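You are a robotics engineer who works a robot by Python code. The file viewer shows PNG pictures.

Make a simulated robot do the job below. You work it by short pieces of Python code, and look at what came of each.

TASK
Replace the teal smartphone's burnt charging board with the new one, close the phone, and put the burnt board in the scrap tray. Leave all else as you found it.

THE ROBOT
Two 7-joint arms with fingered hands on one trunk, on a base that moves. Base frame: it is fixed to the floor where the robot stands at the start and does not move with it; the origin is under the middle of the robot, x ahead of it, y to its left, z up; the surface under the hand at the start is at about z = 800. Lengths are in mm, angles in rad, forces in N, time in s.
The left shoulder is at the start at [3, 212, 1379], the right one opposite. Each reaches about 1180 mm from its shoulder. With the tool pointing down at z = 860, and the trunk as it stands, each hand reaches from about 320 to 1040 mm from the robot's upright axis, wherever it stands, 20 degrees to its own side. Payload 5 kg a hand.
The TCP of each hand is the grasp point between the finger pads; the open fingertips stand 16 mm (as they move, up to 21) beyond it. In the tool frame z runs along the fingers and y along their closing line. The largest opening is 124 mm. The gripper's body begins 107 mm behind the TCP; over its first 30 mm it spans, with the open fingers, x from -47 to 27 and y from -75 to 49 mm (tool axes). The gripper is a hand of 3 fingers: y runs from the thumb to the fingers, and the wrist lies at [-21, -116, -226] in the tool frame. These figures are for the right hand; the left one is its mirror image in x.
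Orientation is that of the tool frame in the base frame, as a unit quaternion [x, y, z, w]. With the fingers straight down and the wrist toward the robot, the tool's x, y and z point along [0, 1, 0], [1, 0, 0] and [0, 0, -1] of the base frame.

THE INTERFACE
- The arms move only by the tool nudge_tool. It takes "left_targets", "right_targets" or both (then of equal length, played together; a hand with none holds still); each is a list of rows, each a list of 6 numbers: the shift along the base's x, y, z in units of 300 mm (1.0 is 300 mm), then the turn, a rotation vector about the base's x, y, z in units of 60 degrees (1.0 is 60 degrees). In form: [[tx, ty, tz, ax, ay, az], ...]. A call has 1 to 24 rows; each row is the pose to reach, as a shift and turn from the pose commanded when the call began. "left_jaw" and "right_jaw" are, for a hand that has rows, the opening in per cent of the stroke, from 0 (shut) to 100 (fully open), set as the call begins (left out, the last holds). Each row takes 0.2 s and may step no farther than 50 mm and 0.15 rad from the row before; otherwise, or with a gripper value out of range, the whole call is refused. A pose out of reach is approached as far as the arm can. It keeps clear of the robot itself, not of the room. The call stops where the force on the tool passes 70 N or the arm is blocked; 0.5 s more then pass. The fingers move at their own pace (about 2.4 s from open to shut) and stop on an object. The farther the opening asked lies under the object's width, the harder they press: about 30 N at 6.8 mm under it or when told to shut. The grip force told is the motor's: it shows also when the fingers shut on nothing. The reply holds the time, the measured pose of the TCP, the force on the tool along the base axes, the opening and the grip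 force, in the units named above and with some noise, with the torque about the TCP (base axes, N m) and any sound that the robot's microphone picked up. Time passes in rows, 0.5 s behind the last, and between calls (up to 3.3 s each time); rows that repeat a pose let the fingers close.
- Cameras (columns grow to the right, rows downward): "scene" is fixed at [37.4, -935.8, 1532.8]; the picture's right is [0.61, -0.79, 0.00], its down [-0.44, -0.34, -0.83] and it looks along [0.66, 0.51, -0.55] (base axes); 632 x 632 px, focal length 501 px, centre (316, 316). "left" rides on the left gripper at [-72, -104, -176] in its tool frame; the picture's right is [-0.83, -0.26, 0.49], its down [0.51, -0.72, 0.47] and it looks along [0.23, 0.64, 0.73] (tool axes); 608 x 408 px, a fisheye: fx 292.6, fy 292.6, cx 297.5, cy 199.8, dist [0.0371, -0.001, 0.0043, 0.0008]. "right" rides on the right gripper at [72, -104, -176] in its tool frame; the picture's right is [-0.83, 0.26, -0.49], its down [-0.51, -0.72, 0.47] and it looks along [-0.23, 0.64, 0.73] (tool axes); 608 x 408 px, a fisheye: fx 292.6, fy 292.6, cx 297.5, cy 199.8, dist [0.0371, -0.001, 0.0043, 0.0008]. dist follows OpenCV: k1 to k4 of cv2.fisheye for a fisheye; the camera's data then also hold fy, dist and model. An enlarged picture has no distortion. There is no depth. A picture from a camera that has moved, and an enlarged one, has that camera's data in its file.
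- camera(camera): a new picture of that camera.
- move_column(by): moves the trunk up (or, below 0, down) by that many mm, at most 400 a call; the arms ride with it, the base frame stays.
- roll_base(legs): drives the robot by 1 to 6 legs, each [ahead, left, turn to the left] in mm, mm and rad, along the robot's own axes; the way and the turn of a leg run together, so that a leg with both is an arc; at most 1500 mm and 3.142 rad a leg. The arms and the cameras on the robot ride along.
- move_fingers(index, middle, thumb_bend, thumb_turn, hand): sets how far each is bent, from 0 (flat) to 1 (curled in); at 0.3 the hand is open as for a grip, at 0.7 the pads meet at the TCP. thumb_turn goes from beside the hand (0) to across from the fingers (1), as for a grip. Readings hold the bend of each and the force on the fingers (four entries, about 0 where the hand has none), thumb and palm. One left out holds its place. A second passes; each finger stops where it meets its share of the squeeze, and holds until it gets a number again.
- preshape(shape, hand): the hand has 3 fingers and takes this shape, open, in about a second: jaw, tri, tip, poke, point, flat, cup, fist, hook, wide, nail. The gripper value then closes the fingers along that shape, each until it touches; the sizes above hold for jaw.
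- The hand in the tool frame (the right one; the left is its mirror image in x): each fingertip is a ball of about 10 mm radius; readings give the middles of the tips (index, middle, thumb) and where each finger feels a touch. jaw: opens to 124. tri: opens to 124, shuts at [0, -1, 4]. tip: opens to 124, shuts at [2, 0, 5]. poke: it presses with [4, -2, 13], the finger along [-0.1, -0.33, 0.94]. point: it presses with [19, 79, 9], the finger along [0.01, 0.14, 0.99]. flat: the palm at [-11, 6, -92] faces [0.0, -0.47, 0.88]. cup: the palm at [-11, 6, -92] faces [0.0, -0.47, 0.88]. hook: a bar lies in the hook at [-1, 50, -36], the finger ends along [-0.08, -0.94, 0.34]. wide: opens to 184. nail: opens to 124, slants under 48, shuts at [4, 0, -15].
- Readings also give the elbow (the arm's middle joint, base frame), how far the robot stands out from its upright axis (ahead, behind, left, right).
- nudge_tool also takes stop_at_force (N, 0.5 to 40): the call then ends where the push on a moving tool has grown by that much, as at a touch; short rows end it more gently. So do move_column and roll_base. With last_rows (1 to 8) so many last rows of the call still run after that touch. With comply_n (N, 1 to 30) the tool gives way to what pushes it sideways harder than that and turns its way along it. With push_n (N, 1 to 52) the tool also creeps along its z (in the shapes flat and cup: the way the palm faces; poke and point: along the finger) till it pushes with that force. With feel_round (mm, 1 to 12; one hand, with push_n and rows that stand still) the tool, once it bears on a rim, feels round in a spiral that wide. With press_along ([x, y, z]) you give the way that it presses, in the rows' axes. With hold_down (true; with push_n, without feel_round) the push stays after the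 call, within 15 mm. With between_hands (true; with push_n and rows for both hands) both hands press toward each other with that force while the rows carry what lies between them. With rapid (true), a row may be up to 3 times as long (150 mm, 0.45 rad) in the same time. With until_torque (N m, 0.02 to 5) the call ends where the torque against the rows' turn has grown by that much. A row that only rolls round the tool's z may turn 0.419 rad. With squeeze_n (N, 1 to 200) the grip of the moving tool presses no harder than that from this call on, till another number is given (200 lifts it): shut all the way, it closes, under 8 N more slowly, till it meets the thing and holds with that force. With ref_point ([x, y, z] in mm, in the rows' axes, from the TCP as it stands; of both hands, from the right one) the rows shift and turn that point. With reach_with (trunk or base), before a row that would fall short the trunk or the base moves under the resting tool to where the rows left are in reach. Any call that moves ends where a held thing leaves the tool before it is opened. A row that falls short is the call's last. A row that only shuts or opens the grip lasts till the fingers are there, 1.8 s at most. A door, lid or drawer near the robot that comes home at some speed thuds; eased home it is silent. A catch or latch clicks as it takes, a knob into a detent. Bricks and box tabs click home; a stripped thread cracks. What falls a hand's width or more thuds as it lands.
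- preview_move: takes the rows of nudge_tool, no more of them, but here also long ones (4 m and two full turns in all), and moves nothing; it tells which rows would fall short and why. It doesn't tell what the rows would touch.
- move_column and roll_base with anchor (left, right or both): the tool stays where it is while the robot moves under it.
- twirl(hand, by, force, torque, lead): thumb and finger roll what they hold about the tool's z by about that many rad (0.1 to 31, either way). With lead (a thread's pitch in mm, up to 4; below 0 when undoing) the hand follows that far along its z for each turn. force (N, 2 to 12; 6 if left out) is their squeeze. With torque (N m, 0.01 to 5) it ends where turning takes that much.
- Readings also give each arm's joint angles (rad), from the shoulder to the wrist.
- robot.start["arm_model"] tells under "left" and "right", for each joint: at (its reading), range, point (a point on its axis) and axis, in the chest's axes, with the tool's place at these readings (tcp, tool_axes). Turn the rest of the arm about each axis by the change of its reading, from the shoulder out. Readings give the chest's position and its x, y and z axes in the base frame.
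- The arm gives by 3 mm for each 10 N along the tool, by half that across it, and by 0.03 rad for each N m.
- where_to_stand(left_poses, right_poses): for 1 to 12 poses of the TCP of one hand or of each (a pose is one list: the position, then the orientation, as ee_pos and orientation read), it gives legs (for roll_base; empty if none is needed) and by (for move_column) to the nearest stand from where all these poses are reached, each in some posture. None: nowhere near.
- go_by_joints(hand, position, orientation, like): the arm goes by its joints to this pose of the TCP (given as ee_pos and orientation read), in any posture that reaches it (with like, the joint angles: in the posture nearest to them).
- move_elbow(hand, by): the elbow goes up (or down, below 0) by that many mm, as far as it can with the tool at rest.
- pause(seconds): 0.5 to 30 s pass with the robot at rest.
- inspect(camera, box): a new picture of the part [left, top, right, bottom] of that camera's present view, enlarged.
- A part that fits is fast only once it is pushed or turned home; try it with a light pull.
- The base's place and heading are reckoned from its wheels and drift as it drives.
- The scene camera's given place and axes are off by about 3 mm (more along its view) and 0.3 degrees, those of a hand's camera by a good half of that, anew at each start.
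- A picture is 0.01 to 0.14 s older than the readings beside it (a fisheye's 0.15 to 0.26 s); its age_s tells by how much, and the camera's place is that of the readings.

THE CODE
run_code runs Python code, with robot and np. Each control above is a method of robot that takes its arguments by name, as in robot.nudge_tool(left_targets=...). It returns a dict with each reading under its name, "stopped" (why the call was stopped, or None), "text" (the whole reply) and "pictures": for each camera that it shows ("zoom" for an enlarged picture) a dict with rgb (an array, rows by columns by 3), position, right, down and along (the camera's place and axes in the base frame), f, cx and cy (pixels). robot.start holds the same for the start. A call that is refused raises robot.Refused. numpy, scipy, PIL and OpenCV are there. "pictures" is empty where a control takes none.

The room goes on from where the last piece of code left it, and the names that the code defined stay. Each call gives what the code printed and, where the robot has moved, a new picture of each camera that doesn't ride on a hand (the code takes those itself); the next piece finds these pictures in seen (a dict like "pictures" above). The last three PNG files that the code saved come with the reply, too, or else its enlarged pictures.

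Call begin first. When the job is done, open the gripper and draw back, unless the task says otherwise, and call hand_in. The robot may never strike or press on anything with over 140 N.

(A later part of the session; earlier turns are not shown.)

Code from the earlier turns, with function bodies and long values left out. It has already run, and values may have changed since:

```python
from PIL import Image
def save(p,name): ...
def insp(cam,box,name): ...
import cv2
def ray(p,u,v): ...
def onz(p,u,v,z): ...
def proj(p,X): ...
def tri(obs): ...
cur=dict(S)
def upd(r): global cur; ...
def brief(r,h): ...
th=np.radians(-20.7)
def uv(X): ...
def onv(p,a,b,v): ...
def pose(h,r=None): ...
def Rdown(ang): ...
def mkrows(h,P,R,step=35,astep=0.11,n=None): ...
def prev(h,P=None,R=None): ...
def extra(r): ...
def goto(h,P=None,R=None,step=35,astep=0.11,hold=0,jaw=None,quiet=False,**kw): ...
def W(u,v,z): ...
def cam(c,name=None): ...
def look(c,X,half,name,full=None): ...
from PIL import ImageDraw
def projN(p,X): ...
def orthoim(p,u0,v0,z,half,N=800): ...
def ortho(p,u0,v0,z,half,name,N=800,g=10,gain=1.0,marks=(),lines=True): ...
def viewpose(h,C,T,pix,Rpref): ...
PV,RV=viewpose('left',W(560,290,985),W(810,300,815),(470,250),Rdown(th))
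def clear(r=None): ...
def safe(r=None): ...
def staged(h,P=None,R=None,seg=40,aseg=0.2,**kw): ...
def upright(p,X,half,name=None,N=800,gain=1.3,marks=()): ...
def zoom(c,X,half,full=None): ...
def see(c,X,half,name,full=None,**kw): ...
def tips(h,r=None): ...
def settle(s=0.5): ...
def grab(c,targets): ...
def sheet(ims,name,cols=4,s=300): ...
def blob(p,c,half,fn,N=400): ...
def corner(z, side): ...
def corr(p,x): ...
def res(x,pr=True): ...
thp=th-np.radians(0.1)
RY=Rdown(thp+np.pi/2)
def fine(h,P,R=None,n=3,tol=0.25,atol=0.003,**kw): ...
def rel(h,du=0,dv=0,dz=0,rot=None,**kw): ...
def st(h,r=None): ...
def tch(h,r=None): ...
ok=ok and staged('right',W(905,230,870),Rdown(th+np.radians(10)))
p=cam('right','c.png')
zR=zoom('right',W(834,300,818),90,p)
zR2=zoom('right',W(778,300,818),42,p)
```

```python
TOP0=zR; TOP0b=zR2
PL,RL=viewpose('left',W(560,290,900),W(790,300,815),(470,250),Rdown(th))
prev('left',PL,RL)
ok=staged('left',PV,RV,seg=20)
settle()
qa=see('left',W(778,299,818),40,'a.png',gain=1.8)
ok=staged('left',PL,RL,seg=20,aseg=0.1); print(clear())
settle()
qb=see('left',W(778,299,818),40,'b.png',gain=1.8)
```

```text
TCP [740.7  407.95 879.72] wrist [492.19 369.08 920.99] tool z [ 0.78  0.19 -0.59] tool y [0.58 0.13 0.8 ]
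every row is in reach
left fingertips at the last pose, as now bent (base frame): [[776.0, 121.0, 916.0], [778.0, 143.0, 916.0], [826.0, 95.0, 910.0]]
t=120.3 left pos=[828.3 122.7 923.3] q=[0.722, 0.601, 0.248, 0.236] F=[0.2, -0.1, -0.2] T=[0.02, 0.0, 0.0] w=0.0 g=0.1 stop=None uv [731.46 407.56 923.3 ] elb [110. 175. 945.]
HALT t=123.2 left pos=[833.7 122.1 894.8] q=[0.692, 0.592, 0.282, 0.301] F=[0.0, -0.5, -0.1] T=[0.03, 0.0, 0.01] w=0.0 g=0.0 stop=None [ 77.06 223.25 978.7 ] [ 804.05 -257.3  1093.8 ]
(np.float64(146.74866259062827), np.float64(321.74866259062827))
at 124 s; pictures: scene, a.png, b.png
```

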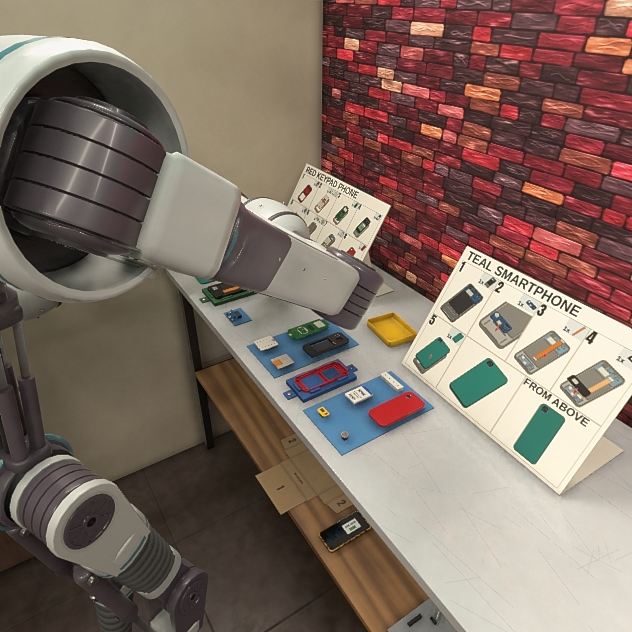

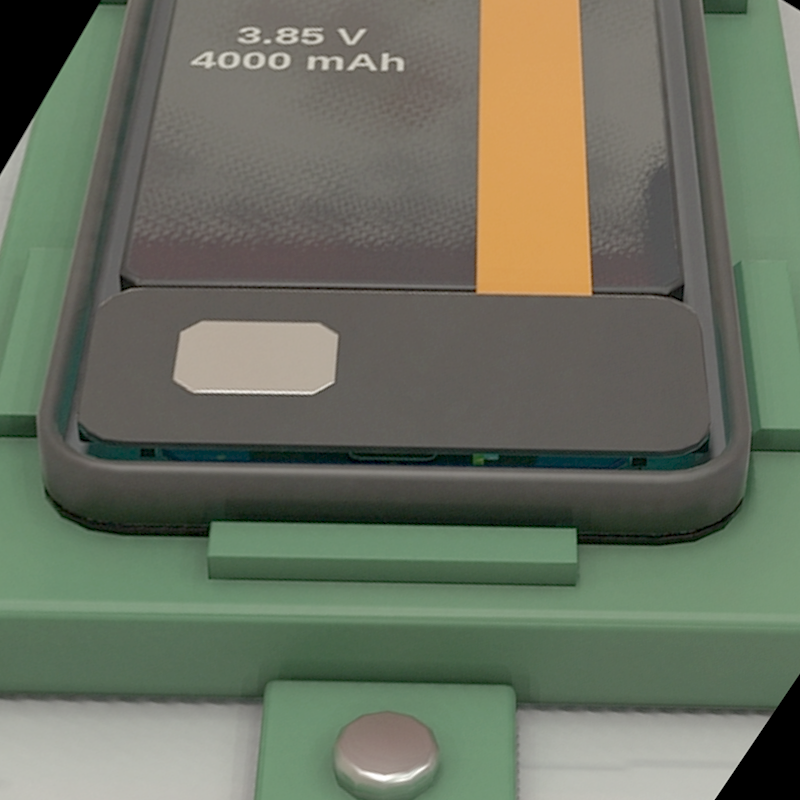

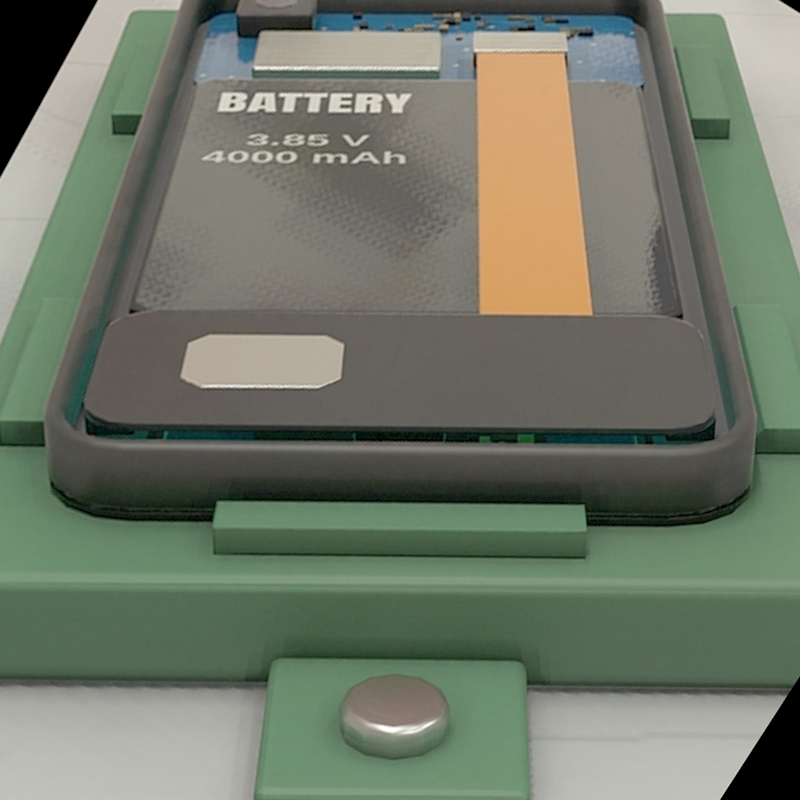

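```python
r=goto('left',PV,RV,step=10,astep=0.04); print(clear())
r=rel('right',dz=50)
r=upd(robot.preshape(shape='nail',hand='right'))
ok=staged('right',W(800,250,950),RY,jaw=22)
def plane(p,O,ex,ey,half,name=None,N=800,gain=1.5,g=5,marks=(),labels=(0,0)):
    s=2*half/N; ii=(np.arange(N)-N/2+0.5)*s
    X=O+ii[None,:,None]*ex-ii[:,None,None]*ey
    a,b=projN(p,X)
    im=cv2.remap(np.asarray(p['rgb']).astype(np.uint8),(a-0.5).astype(np.float32),(b-0.5).astype(np.float32),cv2.INTER_CUBIC)
    im=(255*(im/255.)**(1/gain)).astype(np.uint8)
    I=Image.fromarray(im); d=ImageDraw.Draw(I,'RGBA')
    for t in np.arange(-np.floor(half/g)*g,half,g):
        d.line([(0,N/2-t/s),(N,N/2-t/s)],fill=(255,255,0,50)); d.text((2,N/2-t/s-11),f"{t+labels[1]:g}",fill=(255,255,0))
        d.line([(N/2+t/s,0),(N/2+t/s,N)],fill=(255,255,0,50)); d.text((N/2+t/s+2,2),f"{t+labels[0]:g}",fill=(255,255,0))
    for m in marks:
        x=N/2+(m-O)@ex/s; y=N/2-(m-O)@ey/s; d.ellipse([x-10/s,y-10/s,x+10/s,y+10/s],outline=(255,0,0)); d.line([(x-4,y),(x+4,y)],fill=(255,0,0)); d.line([(x,y-4),(x,y+4)],fill=(255,0,0))
    if name: I.save(name)
    return np.array(I)
ims=[]
for j in (36,20,8):
    r=goto('right',jaw=j,hold=5,quiet=True,squeeze_n=5); settle(); P,R=pose('right'); T=tips('right')
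    print(cur['right_gripper_width'],cur['right_fingertips'])
    z=zoom('left',P+R.apply([4,0,-10]),60)
    ims.append(plane(z,P+R.apply([4,0,0]),-R.apply([0,1,0]),-R.apply([0,0,1]),55,N=1100,marks=[T[0],T[2]])[150:650])
Image.fromarray(np.vstack(ims)).save('a.png'); print(uv(z['position']))
```

```text
t=125.2 left pos=[828.8 121.6 924.3] q=[0.721, 0.601, 0.25, 0.236] F=[-0.8, -0.3, 0.1] T=[0.03, 0.05, -0.01] w=0.0 g=0.1 stop=None uv [732.31 406.71 924.3 ] elb [119. 164. 941.]
(np.float64(205.93574586367376), np.float64(380.9357458636738))
t=126.0 right pos=[ 927.4 -106.1  918.7] q=[0.768, 0.641, 0.001, -0.003] F=[0.0, 0.1, -1.1] T=[-0.03, -0.02, -0.01] w=80.2 g=0.0 stop=None uv [905.03 228.56 918.7 ] elb [ 820. -254. 1110.]
t=134.6 right pos=[837.3 -51.  950.5] q=[0.18, 0.984, -0.003, 0.0] F=[-0.7, -0.1, -0.4] T=[0.02, -0.02, -0.03] w=27.5 g=0.1 stop=None uv [801.27 248.26 950.5 ] elb [ 869. -311. 1177.]
44.8 [[2.5, 31.5, -14.2], [-13.8, -5.7, -56.3], [2.3, -32.7, -16.2]]
25.6 [[4.6, 22.0, -14.9], [-12.5, -3.9, -55.8], [3.9, -23.6, -17.1]]
10.2 [[5.8, 14.1, -13.9], [-13.1, -3.6, -57.0], [2.7, -15.8, -17.5]]
[559.45 289.33 985.9 ]
at 142 s; pictures: scene, a.png
```

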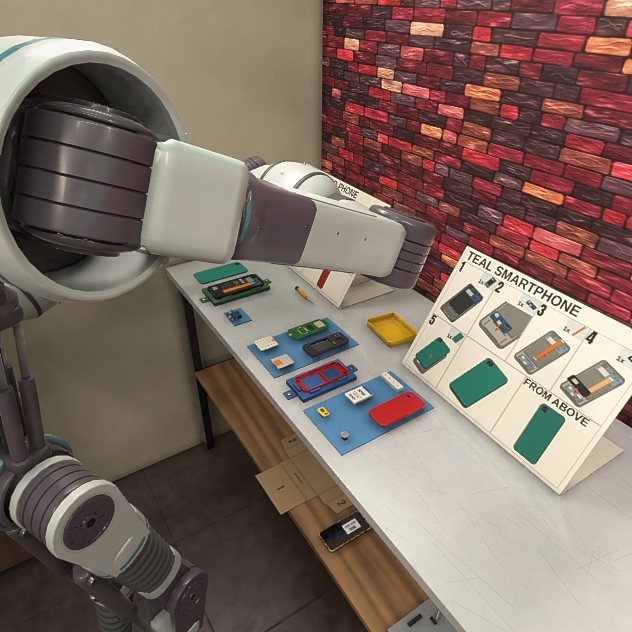

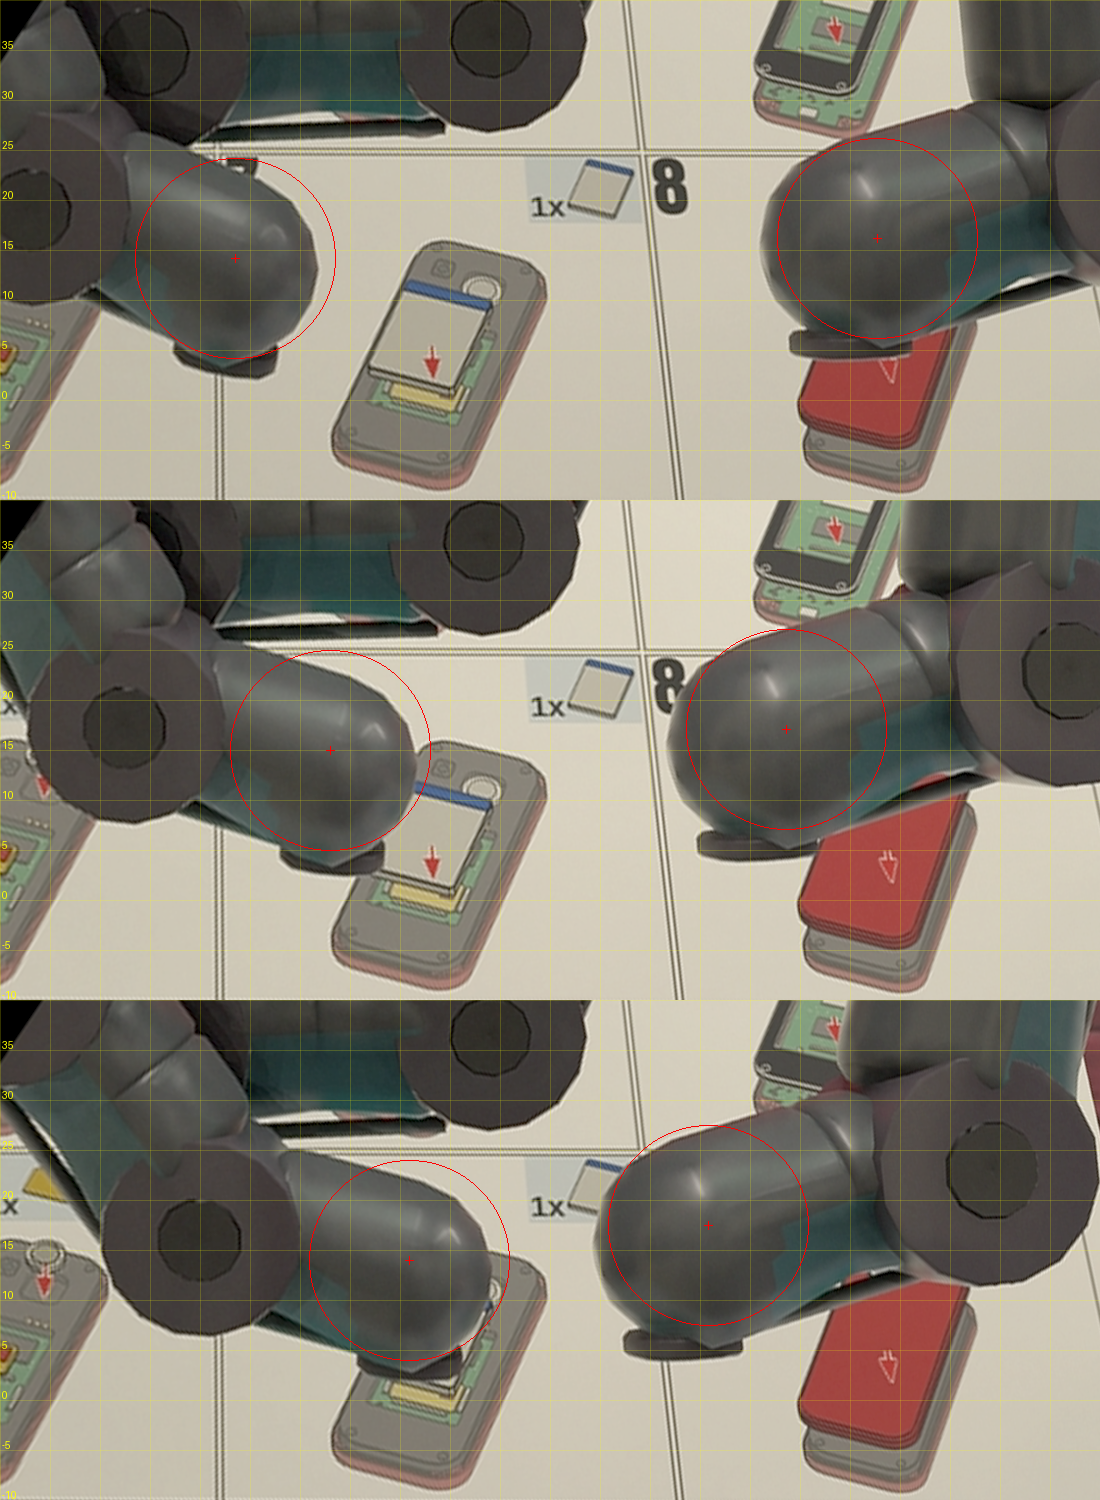

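```python
PR,RR=viewpose('right',W(778,50,910),W(778,298,818),(130,240),RY)
prev('right',PR,RR)
RU=Rdown(thp)
prev('left',W(777,302,880),RU)
r=upd(robot.preshape(shape='fist',hand='right'))
ok=staged('right',PR,RR,seg=30,aseg=0.12)
settle(); p=cam('right','a.png')
qs=see('right',W(778,298,818),40,'b.png',gain=1.8)
```

```text
TCP [889.5  233.18 878.56] wrist [859.87 -14.65 930.29] tool z [ 0.15  0.76 -0.63] tool y [0.14 0.61 0.78]
every row is in reach
right fingertips at the last pose, as now bent (base frame): [[909.0, -95.0, 899.0], [901.0, -144.0, 911.0], [899.0, -115.0, 877.0]]
every row is in reach
left fingertips at the last pose, as now bent (base frame): [[824.0, 5.0, 951.0], [831.0, 25.0, 950.0], [842.0, -23.0, 904.0]]
t=151.2 right pos=[914.4 -97.6 879.2] q=[0.257, 0.867, 0.412, 0.111] F=[-0.5, 0.1, -0.2] T=[-0.01, 0.02, 0.02] w=0.0 g=0.0 stop=None uv [889.87 231.92 879.2 ] elb [ 743. -435. 1013.]
at 152 s; pictures: scene, a.png, b.png
```

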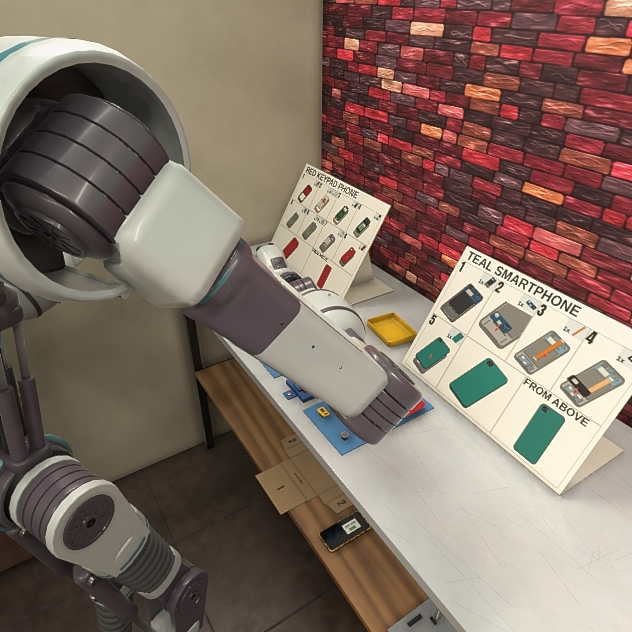

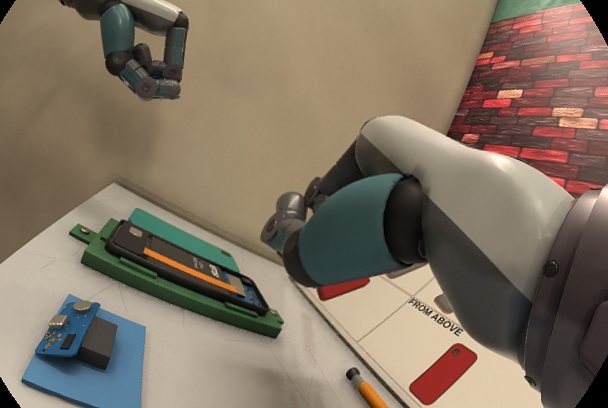

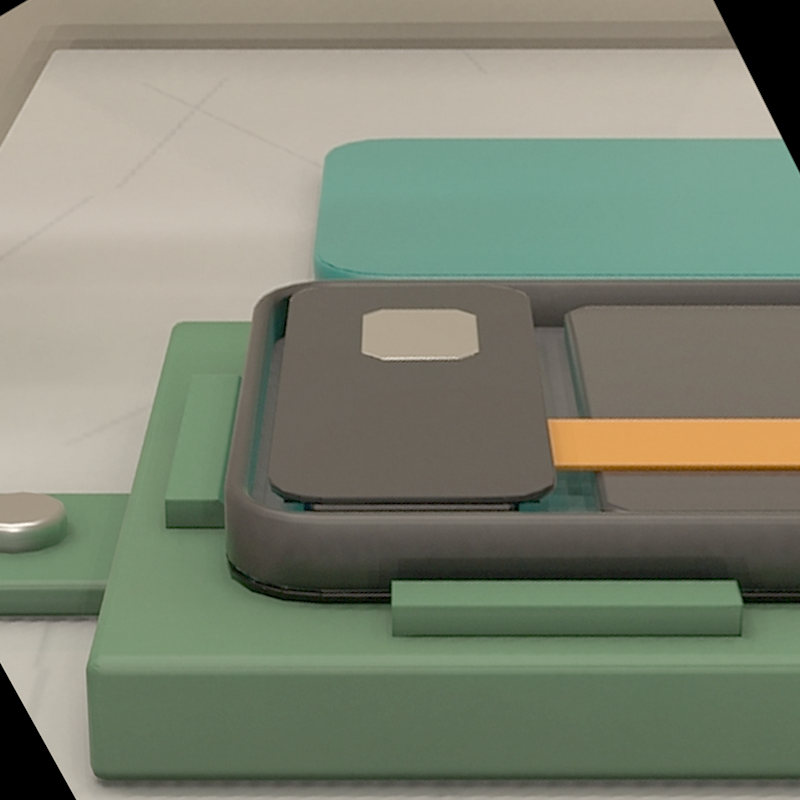

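```python
REF_spk_R=zoom('right',W(778,298,818),46)
r=upd(robot.preshape(shape='nail',hand='left'))
r=goto('left',jaw=21,hold=6,squeeze_n=5,quiet=True)
ok=staged('left',W(760,330,900),RU,seg=25,aseg=0.12); print(clear())
ok=ok and staged('left',W(777,303,835),RU,seg=25); print(clear())
settle(); st('left'); print(cur['left_fingertips'])
q=see('right',W(778,298,825),40,'a.png',gain=1.8); q=see('left',W(778,298,825),45,'b.png',gain=1.8)
```

```text
HALT t=160.7 left pos=[827.6  65.3 905.8] q=[0.805, 0.584, 0.072, 0.07] F=[0.4, -0.6, 0.0] T=[0.02, 0.01, 0.01] w=27.0 g=0.1 stop=None [201.06 225.53 948.3 ] [ 741.38 -435.45 1015.  ]
(np.float64(145.99785419908358), np.float64(319.4708169228165))
(np.float64(145.99785419908358), np.float64(319.4708169228165))
left uv [751.08 353.08 906.2 ] F [-0.6  0.5  0.3] T [ 0.03  0.   -0.01] w 27.0 g 0.1 ff [0.0, 0.0, 0.0, 0.0, 0.0, 0.0] tips [[771.2, 347.7, 924.7], [735.4, 363.8, 961.8], [724.2, 349.1, 917.9]]
[[-5.7, 23.1, -14.5], [13.3, -4.1, -57.1], [-2.3, -24.2, -16.8]]
at 161 s; pictures: scene, a.png, b.png
```

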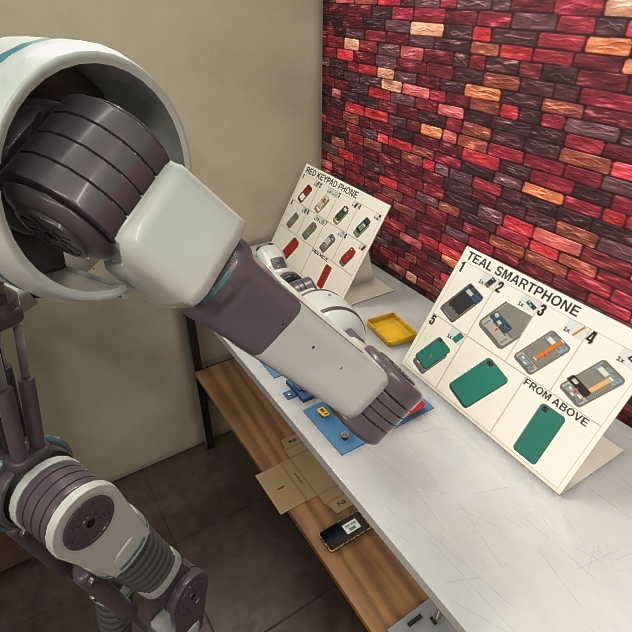

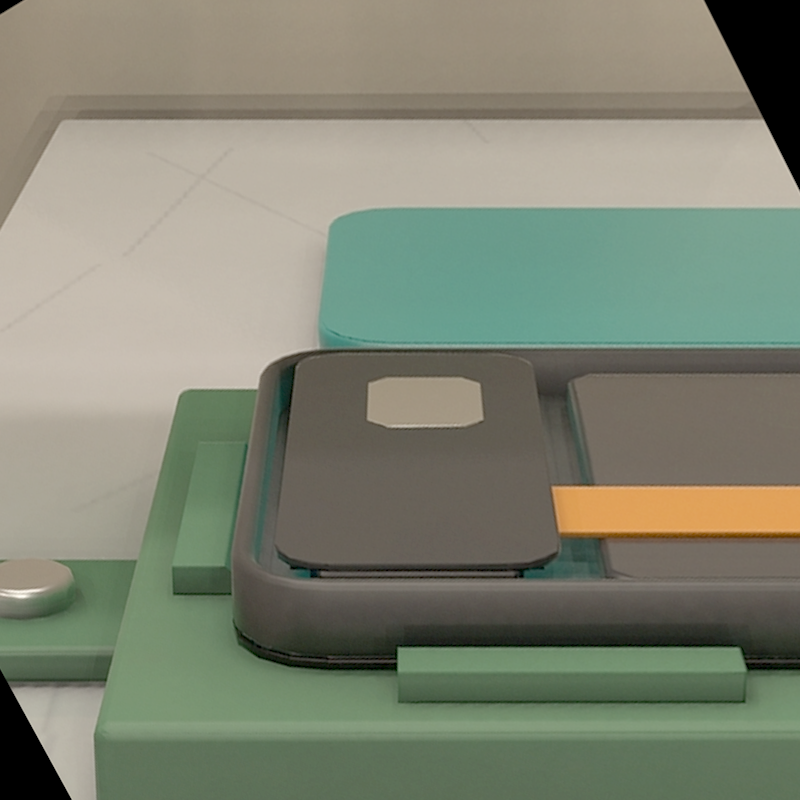

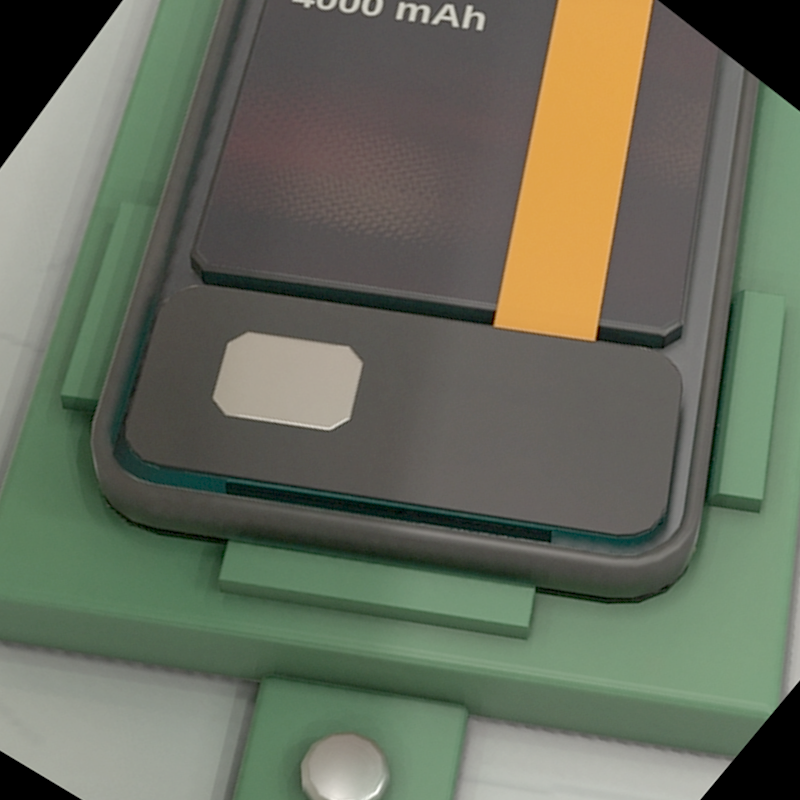

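```python
r=upd(robot.move_elbow(hand='left',by=-20)); extra(r); print(uv(r['left_elbow']),clear())
def safe(r=None):
    r=r or cur
    a,b=clear(r); e=uv(r['right_elbow']); l=uv(r['left_elbow'])
    return a>138 and b>150 and (e[0]<600 or e[2]>925) and (l[0]<600 or l[2]>925)
ok=staged('left',W(770,310,890),RU,seg=15,aseg=0.08); print(clear())
ok=ok and staged('left',W(777,303,835),RU,seg=20); print(clear())
settle(); st('left'); print(cur['left_fingertips'])
q=see('right',W(778,298,825),40,'a.png',gain=1.8); q=see('left',W(778,298,825),45,'b.png',gain=1.8)
```

```text
[228.97 183.91 932.8 ] (np.float64(192.42740483596265), np.float64(361.0908724082305))
t=165.2 left pos=[829.2  19.8 891.4] q=[0.823, 0.568, -0.002, 0.0] F=[0.2, 0.2, -0.2] T=[0.02, -0.01, 0.01] w=27.0 g=0.0 stop=None uv [768.67 311.62 891.4 ] elb [271. 198. 939.]
(np.float64(194.60369346288815), np.float64(347.0575391655981))
t=167.2 left pos=[833.4   9.5 834.5] q=[0.824, 0.567, -0.003, 0.001] F=[1.1, -0.2, -0.4] T=[0.05, 0.0, 0.0] w=27.0 g=0.1 stop=None uv [776.24 303.47 834.5 ] elb [264. 177. 931.]
(np.float64(210.03346043446868), np.float64(367.6634497777444))
left uv [776.39 303.64 834.8 ] F [-0.6  0.3  0. ] T [ 0.01 -0.01  0.01] w 27.0 g 0.0 ff [0.0, 0.0, 0.0, 0.0, 0.0, 0.0] tips [[799.5, 297.9, 849.4], [772.3, 317.3, 891.8], [752.2, 301.5, 851.6]]
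[[-5.7, 23.1, -14.5], [13.3, -4.1, -57.1], [-2.3, -24.2, -16.8]]
at 168 s; pictures: scene, a.png, b.png
```

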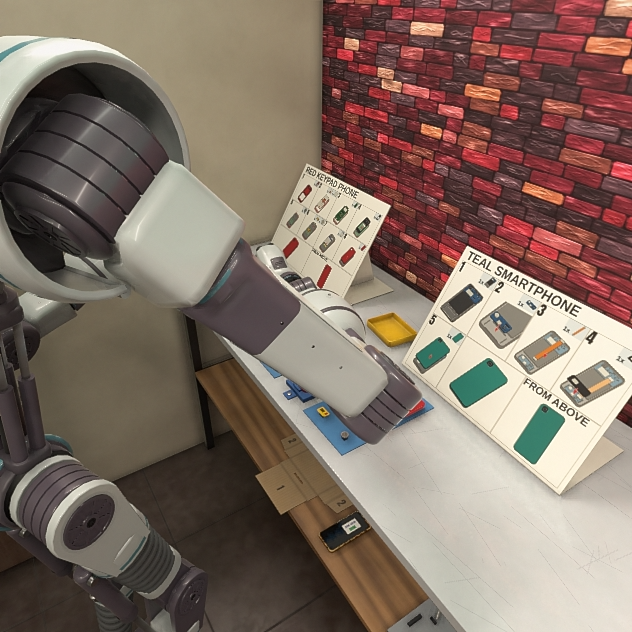

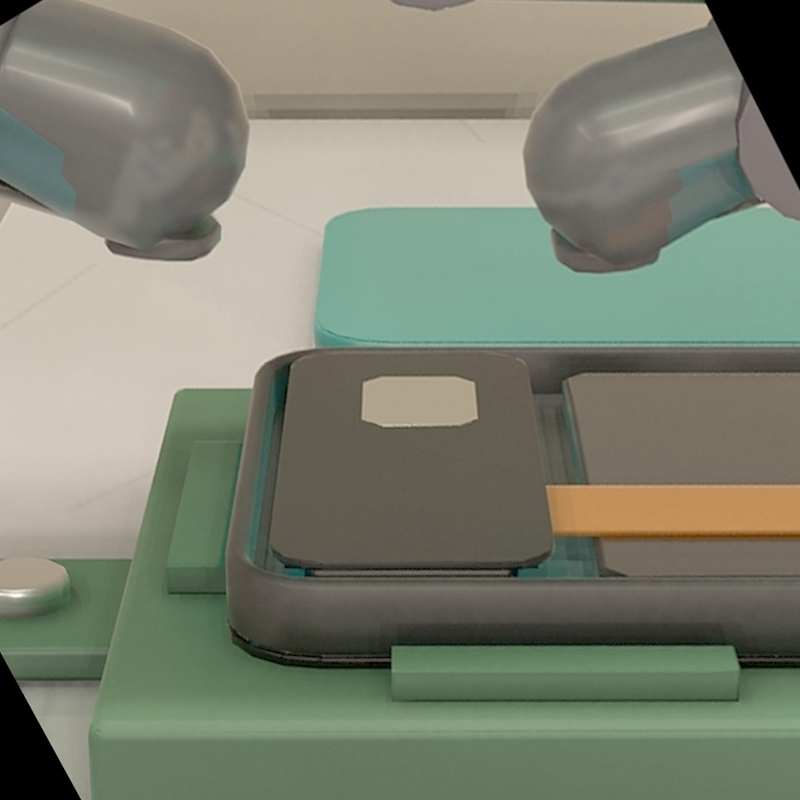

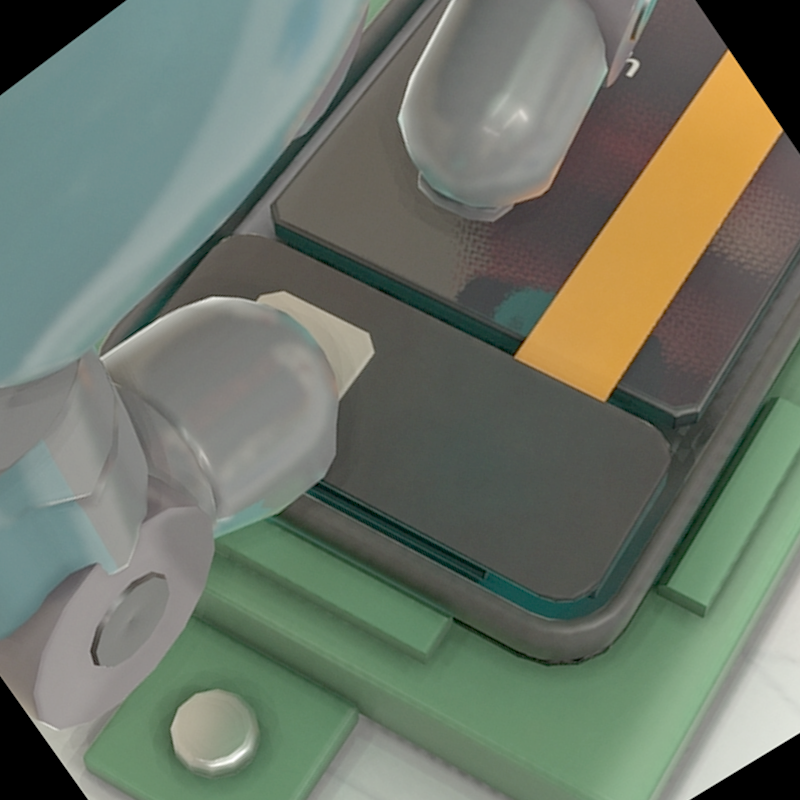

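```python
r=rel('left',du=3,dv=1,dz=-12,step=3,hold=1); settle(); st('left')
q=see('right',W(778,298,820),30,'a.png',gain=1.8); q=see('left',W(778,298,820),40,'b.png',gain=1.8)
```

```text
t=169.0 left pos=[836.1  11.2 823.4] q=[0.824, 0.567, -0.002, 0.002] F=[0.3, -0.3, -0.3] T=[-0.02, 0.02, -0.02] w=27.0 g=0.0 stop=None uv [778.17 306.02 823.4 ] elb [265. 175. 930.]
left uv [778.   306.17 823.2 ] F [ 0.9  0.  -0.4] T [-0.02 -0.02  0.02] w 27.0 g 0.1 ff [0.1, 0.0, 0.0, 0.0, 0.0, 0.1] tips [[801.1, 300.5, 837.8], [773.9, 319.8, 880.2], [753.8, 304.1, 840.0]]
at 170 s; pictures: scene, a.png, b.png
```

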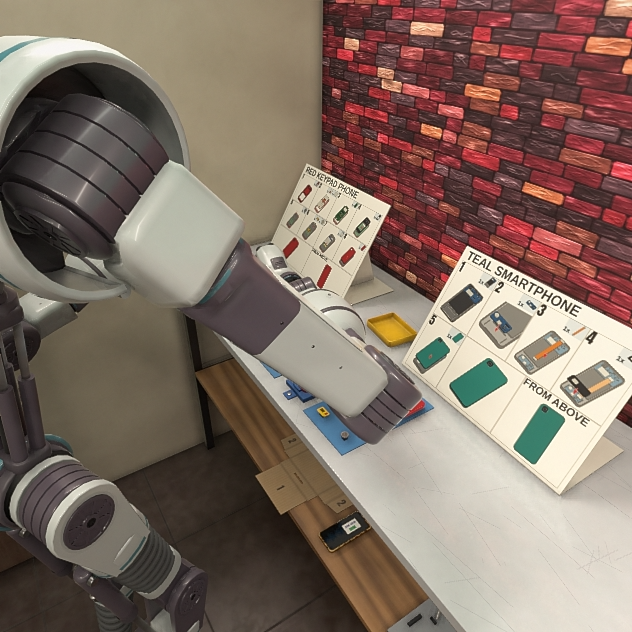

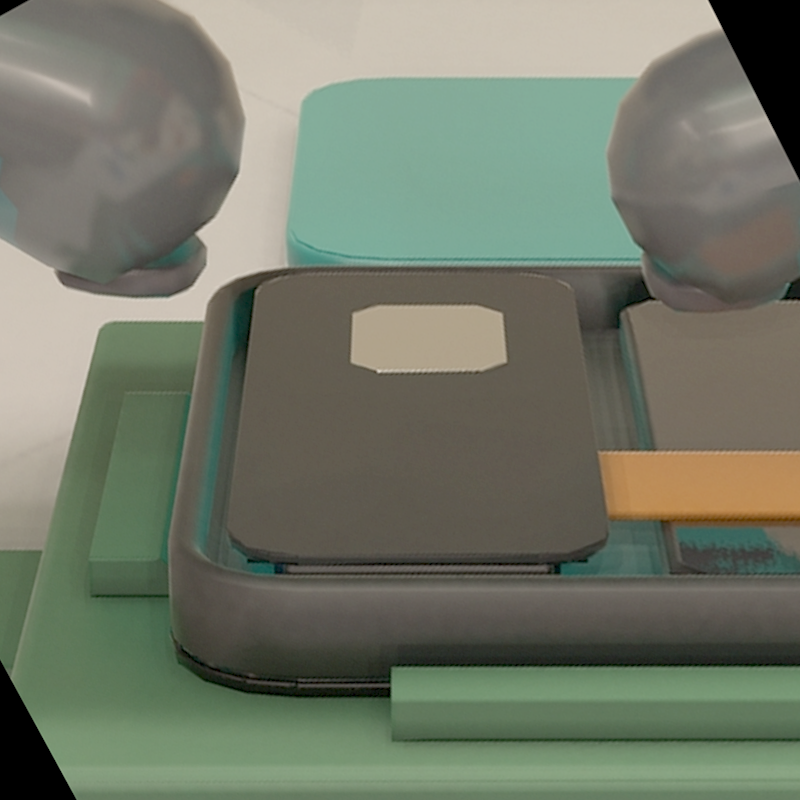

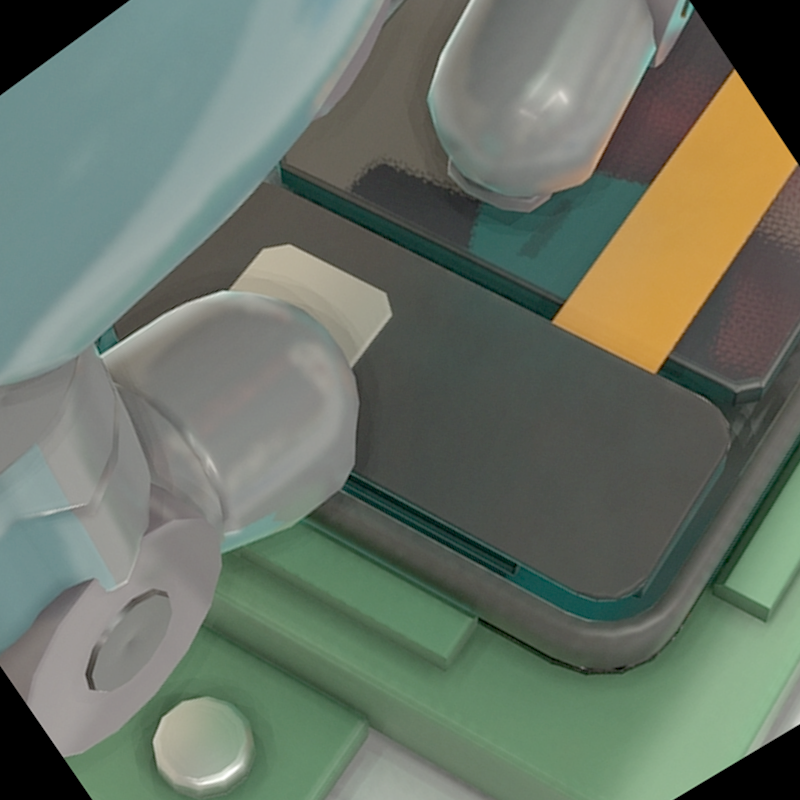

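```python
r=rel('left',dz=-10,step=1,stop_at_force=2); st('left'); tch('left')
r=goto('left',hold=5,push_n=3); st('left'); tch('left')
q=see('right',W(778,298,820),30,'a.png',gain=1.8); q=see('left',W(778,298,820),40,'b.png',gain=1.8)
```

```text
t=172.3 left pos=[836.2  10.5 813.5] q=[0.824, 0.567, -0.002, 0.002] F=[0.7, 0.2, 0.5] T=[-0.02, 0.02, 0.0] w=27.0 g=0.0 stop=stopped in row 10 (left hand): the force on the tool changed by as much as was asked; the commanded pose now lies on the row's line, as far along as the tool got uv [778.51 305.4  813.5 ] elb [266. 175. 928.]
   >> stopped in row 10 (left hand): the force on the tool changed by as much as was asked; the commanded pose now lies on the row's line, as far along as the tool got
left uv [778.51 305.4  813.5 ] F [0.6 0.4 0.5] T [-0.03  0.01  0.  ] w 27.0 g 0.0 ff [0.0, 0.1, 0.1, 0.0, 0.2, 0.1] tips [[801.6, 299.7, 828.1], [774.4, 319.0, 870.5], [754.7, 302.6, 830.6]]
  no touch meanF None
t=173.9 left pos=[836.2  10.5 813.4] q=[0.824, 0.567, -0.002, 0.002] F=[1.2, -0.4, 4.4] T=[0.0, 0.04, -0.02] w=26.1 g=0.1 stop=None uv [778.51 305.4  813.4 ] elb [266. 175. 928.]
left uv [778.51 305.4  813.4 ] F [1.3 0.  4.4] T [-0.01  0.04 -0.02] w 26.1 g 0.1 ff [0.6, 0.0, 0.1, 0.0, 3.3, 0.0] tips [[801.0, 301.4, 827.6], [774.4, 319.0, 870.4], [754.7, 302.6, 830.5]]
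  touch [[795.3, 296.1, 817.2], None, [762.4, 307.8, 819.2]] meanF [-0.33 -0.17  3.22]
at 174 s; pictures: scene, a.png, b.png
```

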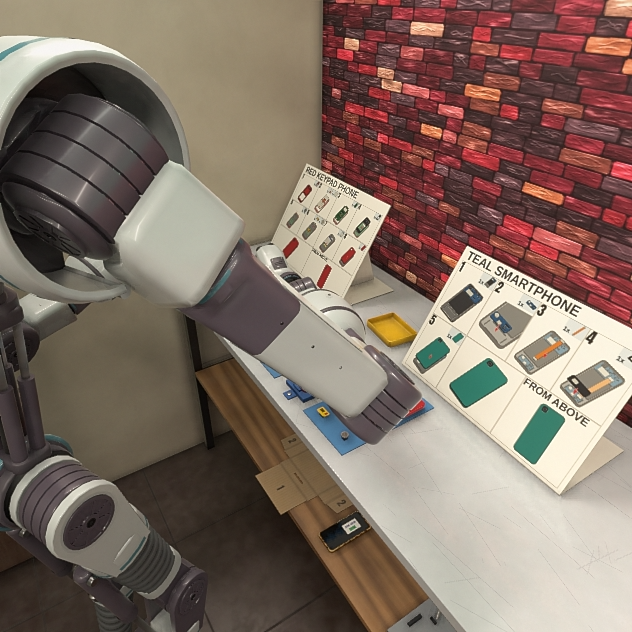

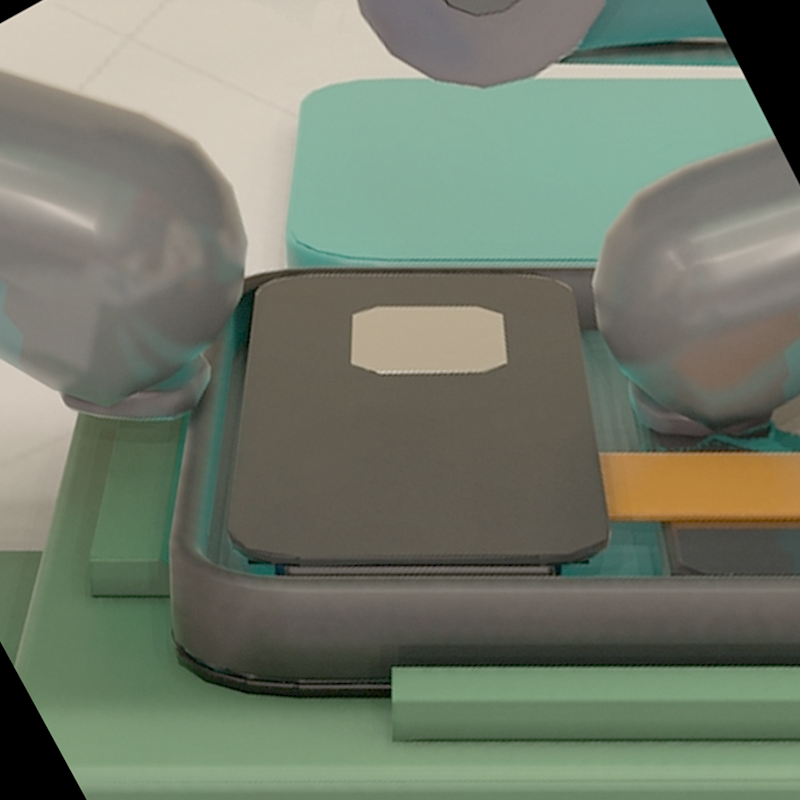

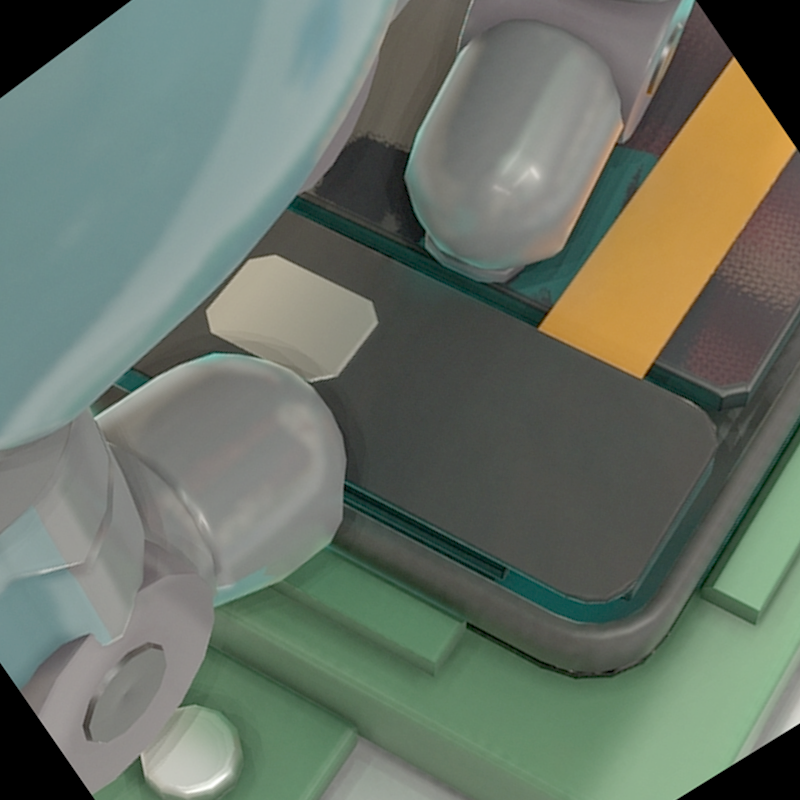

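```python
r=goto('left',jaw=0,hold=9,push_n=3,squeeze_n=7); st('left'); tch('left')
q=see('right',W(778,298,820),30,'a.png',gain=1.8); q=see('left',W(778,298,820),40,'b.png',gain=1.8)
```

```text
t=176.2 left pos=[836.4  10.3 812.5] q=[0.824, 0.567, -0.003, 0.001] F=[0.4, -1.0, 1.7] T=[0.01, 0.04, 0.01] w=20.2 g=7.3 stop=None uv [778.76 305.28 812.5 ] elb [261. 175. 932.]
left uv [778.76 305.28 812.5 ] F [ 0.7 -0.8  1.7] T [-0.    0.04  0.01] w 20.2 g 7.3 ff [6.3, 0.1, 0.1, 0.1, 6.8, 0.0] tips [[797.2, 300.4, 827.9], [775.9, 317.8, 883.7], [757.1, 302.9, 830.2]]
  touch [[791.5, 305.1, 820.1], None, [764.7, 308.0, 819.7]] meanF [0.58 0.18 2.57]
at 176 s; pictures: scene, a.png, b.png
```

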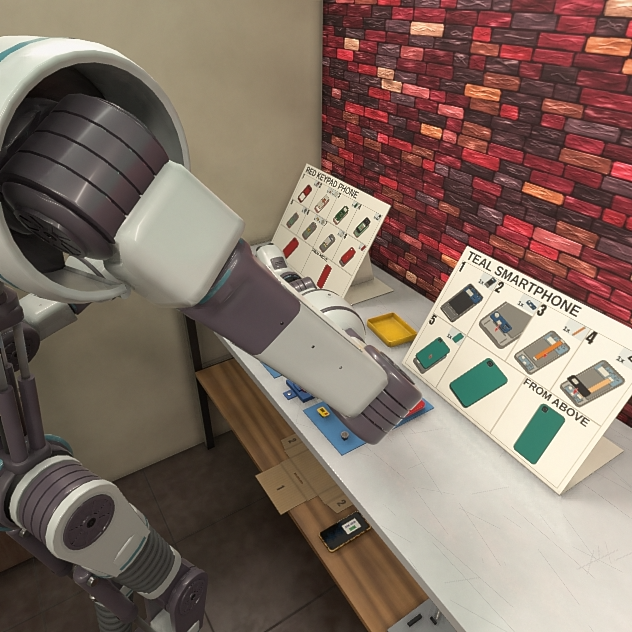

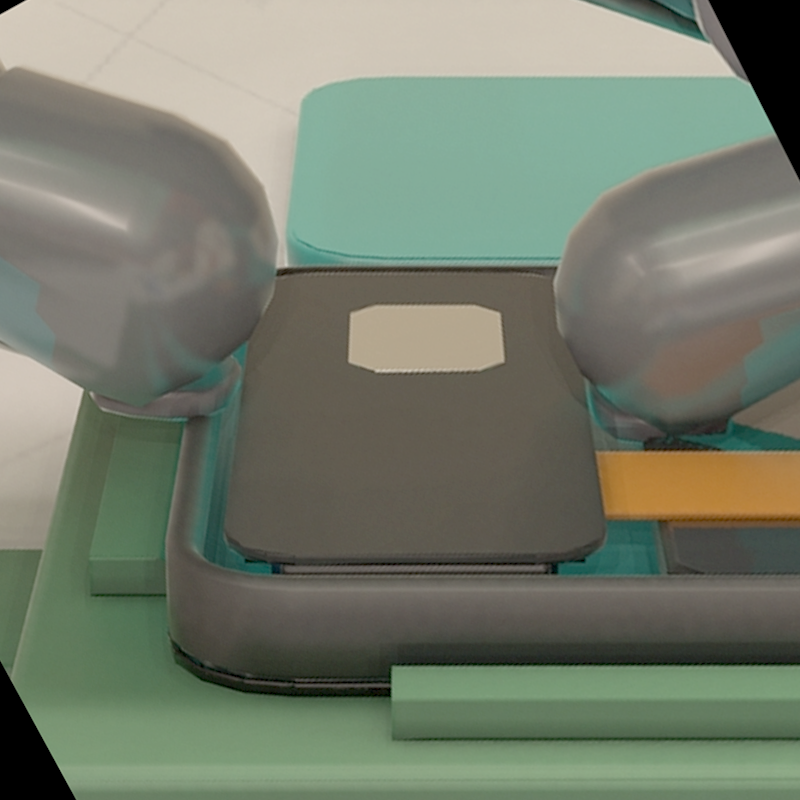

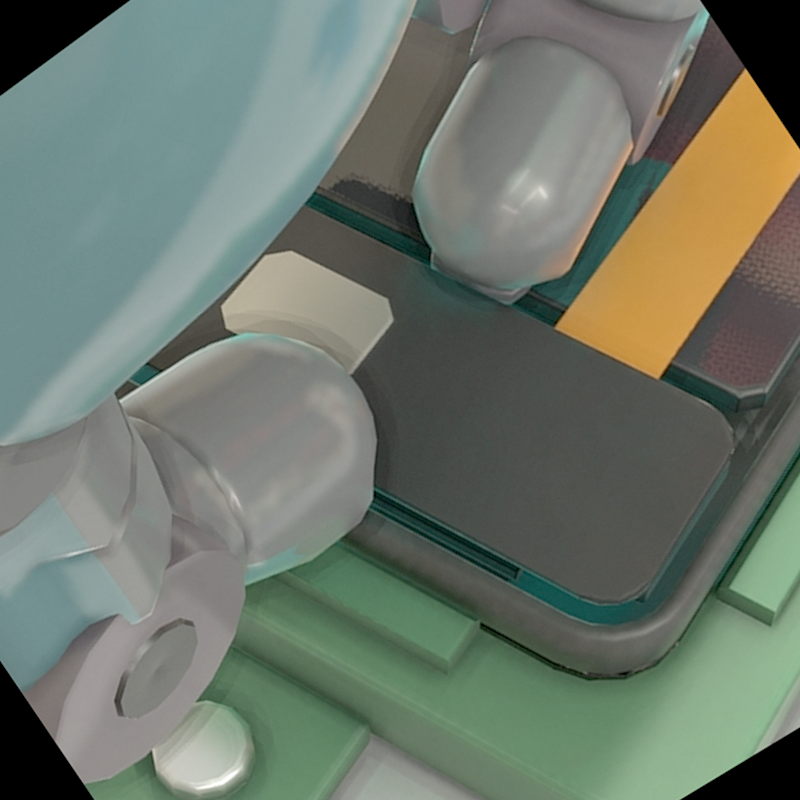

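```python
SPK_SEAT=pose('left'); SPK_SEAT_L=zoom('left',W(778,298,820),50); SPK_SEAT_R=zoom('right',W(778,298,820),40)
for i in range(6):
    r=rel('left',dz=1,hold=2,quiet=True); st('left'); tch('left')
    if 'pop' in r['text'] or r['left_gripper_width']<17: break
q=see('right',W(778,298,820),30,'a.png',gain=1.8); q=see('left',W(778,298,820),40,'b.png',gain=1.8)
```

```text
left uv [778.76 305.28 812.5 ] F [-0.6  0.2  2.1] T [0.03 0.01 0.  ] w 20.2 g 7.5 ff [6.3, 0.1, 0.0, 0.0, 6.7, 0.0] tips [[797.2, 300.4, 827.9], [775.9, 317.8, 883.7], [757.1, 302.9, 830.2]]
  touch [[791.6, 305.9, 819.4], None, [765.1, 308.2, 818.6]] meanF [0.65 0.3  2.55]
left uv [778.89 305.22 812.8 ] F [ 0.5  0.8 -0.1] T [0.03 0.02 0.  ] w 20.0 g 6.9 ff [5.3, 0.0, 0.0, 0.0, 5.8, 0.1] tips [[797.3, 300.3, 828.2], [776.1, 317.8, 884.0], [757.2, 302.8, 830.5]]
  touch [[791.3, 306.6, 819.8], None, [764.8, 308.2, 819.9]] meanF [ 0.37 -0.13  0.78]
left uv [779.37 305.94 815.  ] F [-0.1 -0.  -0.8] T [-0.03  0.04  0.03] w 19.5 g 7.4 ff [4.9, 0.1, 0.1, 0.0, 5.3, 0.0] tips [[798.3, 300.3, 829.3], [776.5, 318.5, 886.2], [757.7, 303.5, 832.7]]
  touch [[791.0, 306.5, 821.6], None, [765.1, 308.7, 820.9]] meanF [ 0.06 -0.12 -1.34]
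left uv [779.65 305.19 815.9 ] F [ 1.4  0.4 -1.2] T [0.01 0.05 0.03] w 19.5 g 7.0 ff [5.5, 0.0, 0.1, 0.0, 4.9, 0.0] tips [[798.6, 299.6, 830.2], [776.9, 317.5, 887.2], [758.0, 302.7, 833.6]]
  touch [[790.9, 305.8, 822.5], None, [765.8, 308.0, 821.9]] meanF [ 0.74 -0.02 -1.31]
left uv [780.22 305.4  816.1 ] F [-0.  -0.2 -1.7] T [0.01 0.05 0.01] w 19.4 g 7.2 ff [4.9, 0.0, 0.1, 0.0, 5.8, 0.0] tips [[799.1, 299.8, 830.4], [777.4, 317.9, 887.3], [758.5, 303.0, 833.8]]
  touch [[792.5, 306.6, 822.0], None, [766.2, 308.5, 821.7]] meanF [-0.36  0.1  -1.08]
   >> stopped in row 3 (left hand): the held thing left the tool; the commanded pose is now the measured one
left uv [779.53 305.25 818.5 ] F [-0.6  0.3 -0.2] T [0.   0.02 0.  ] w 5.1 g 0.1 ff [0.0, 0.0, 0.0, 0.0, 0.0, 0.0] tips [[790.2, 299.9, 832.5], [775.1, 318.4, 875.0], [765.1, 302.4, 834.6]]
  no touch meanF [ 0.38  0.46 -0.07]
at 181 s; pictures: scene, a.png, b.png
```

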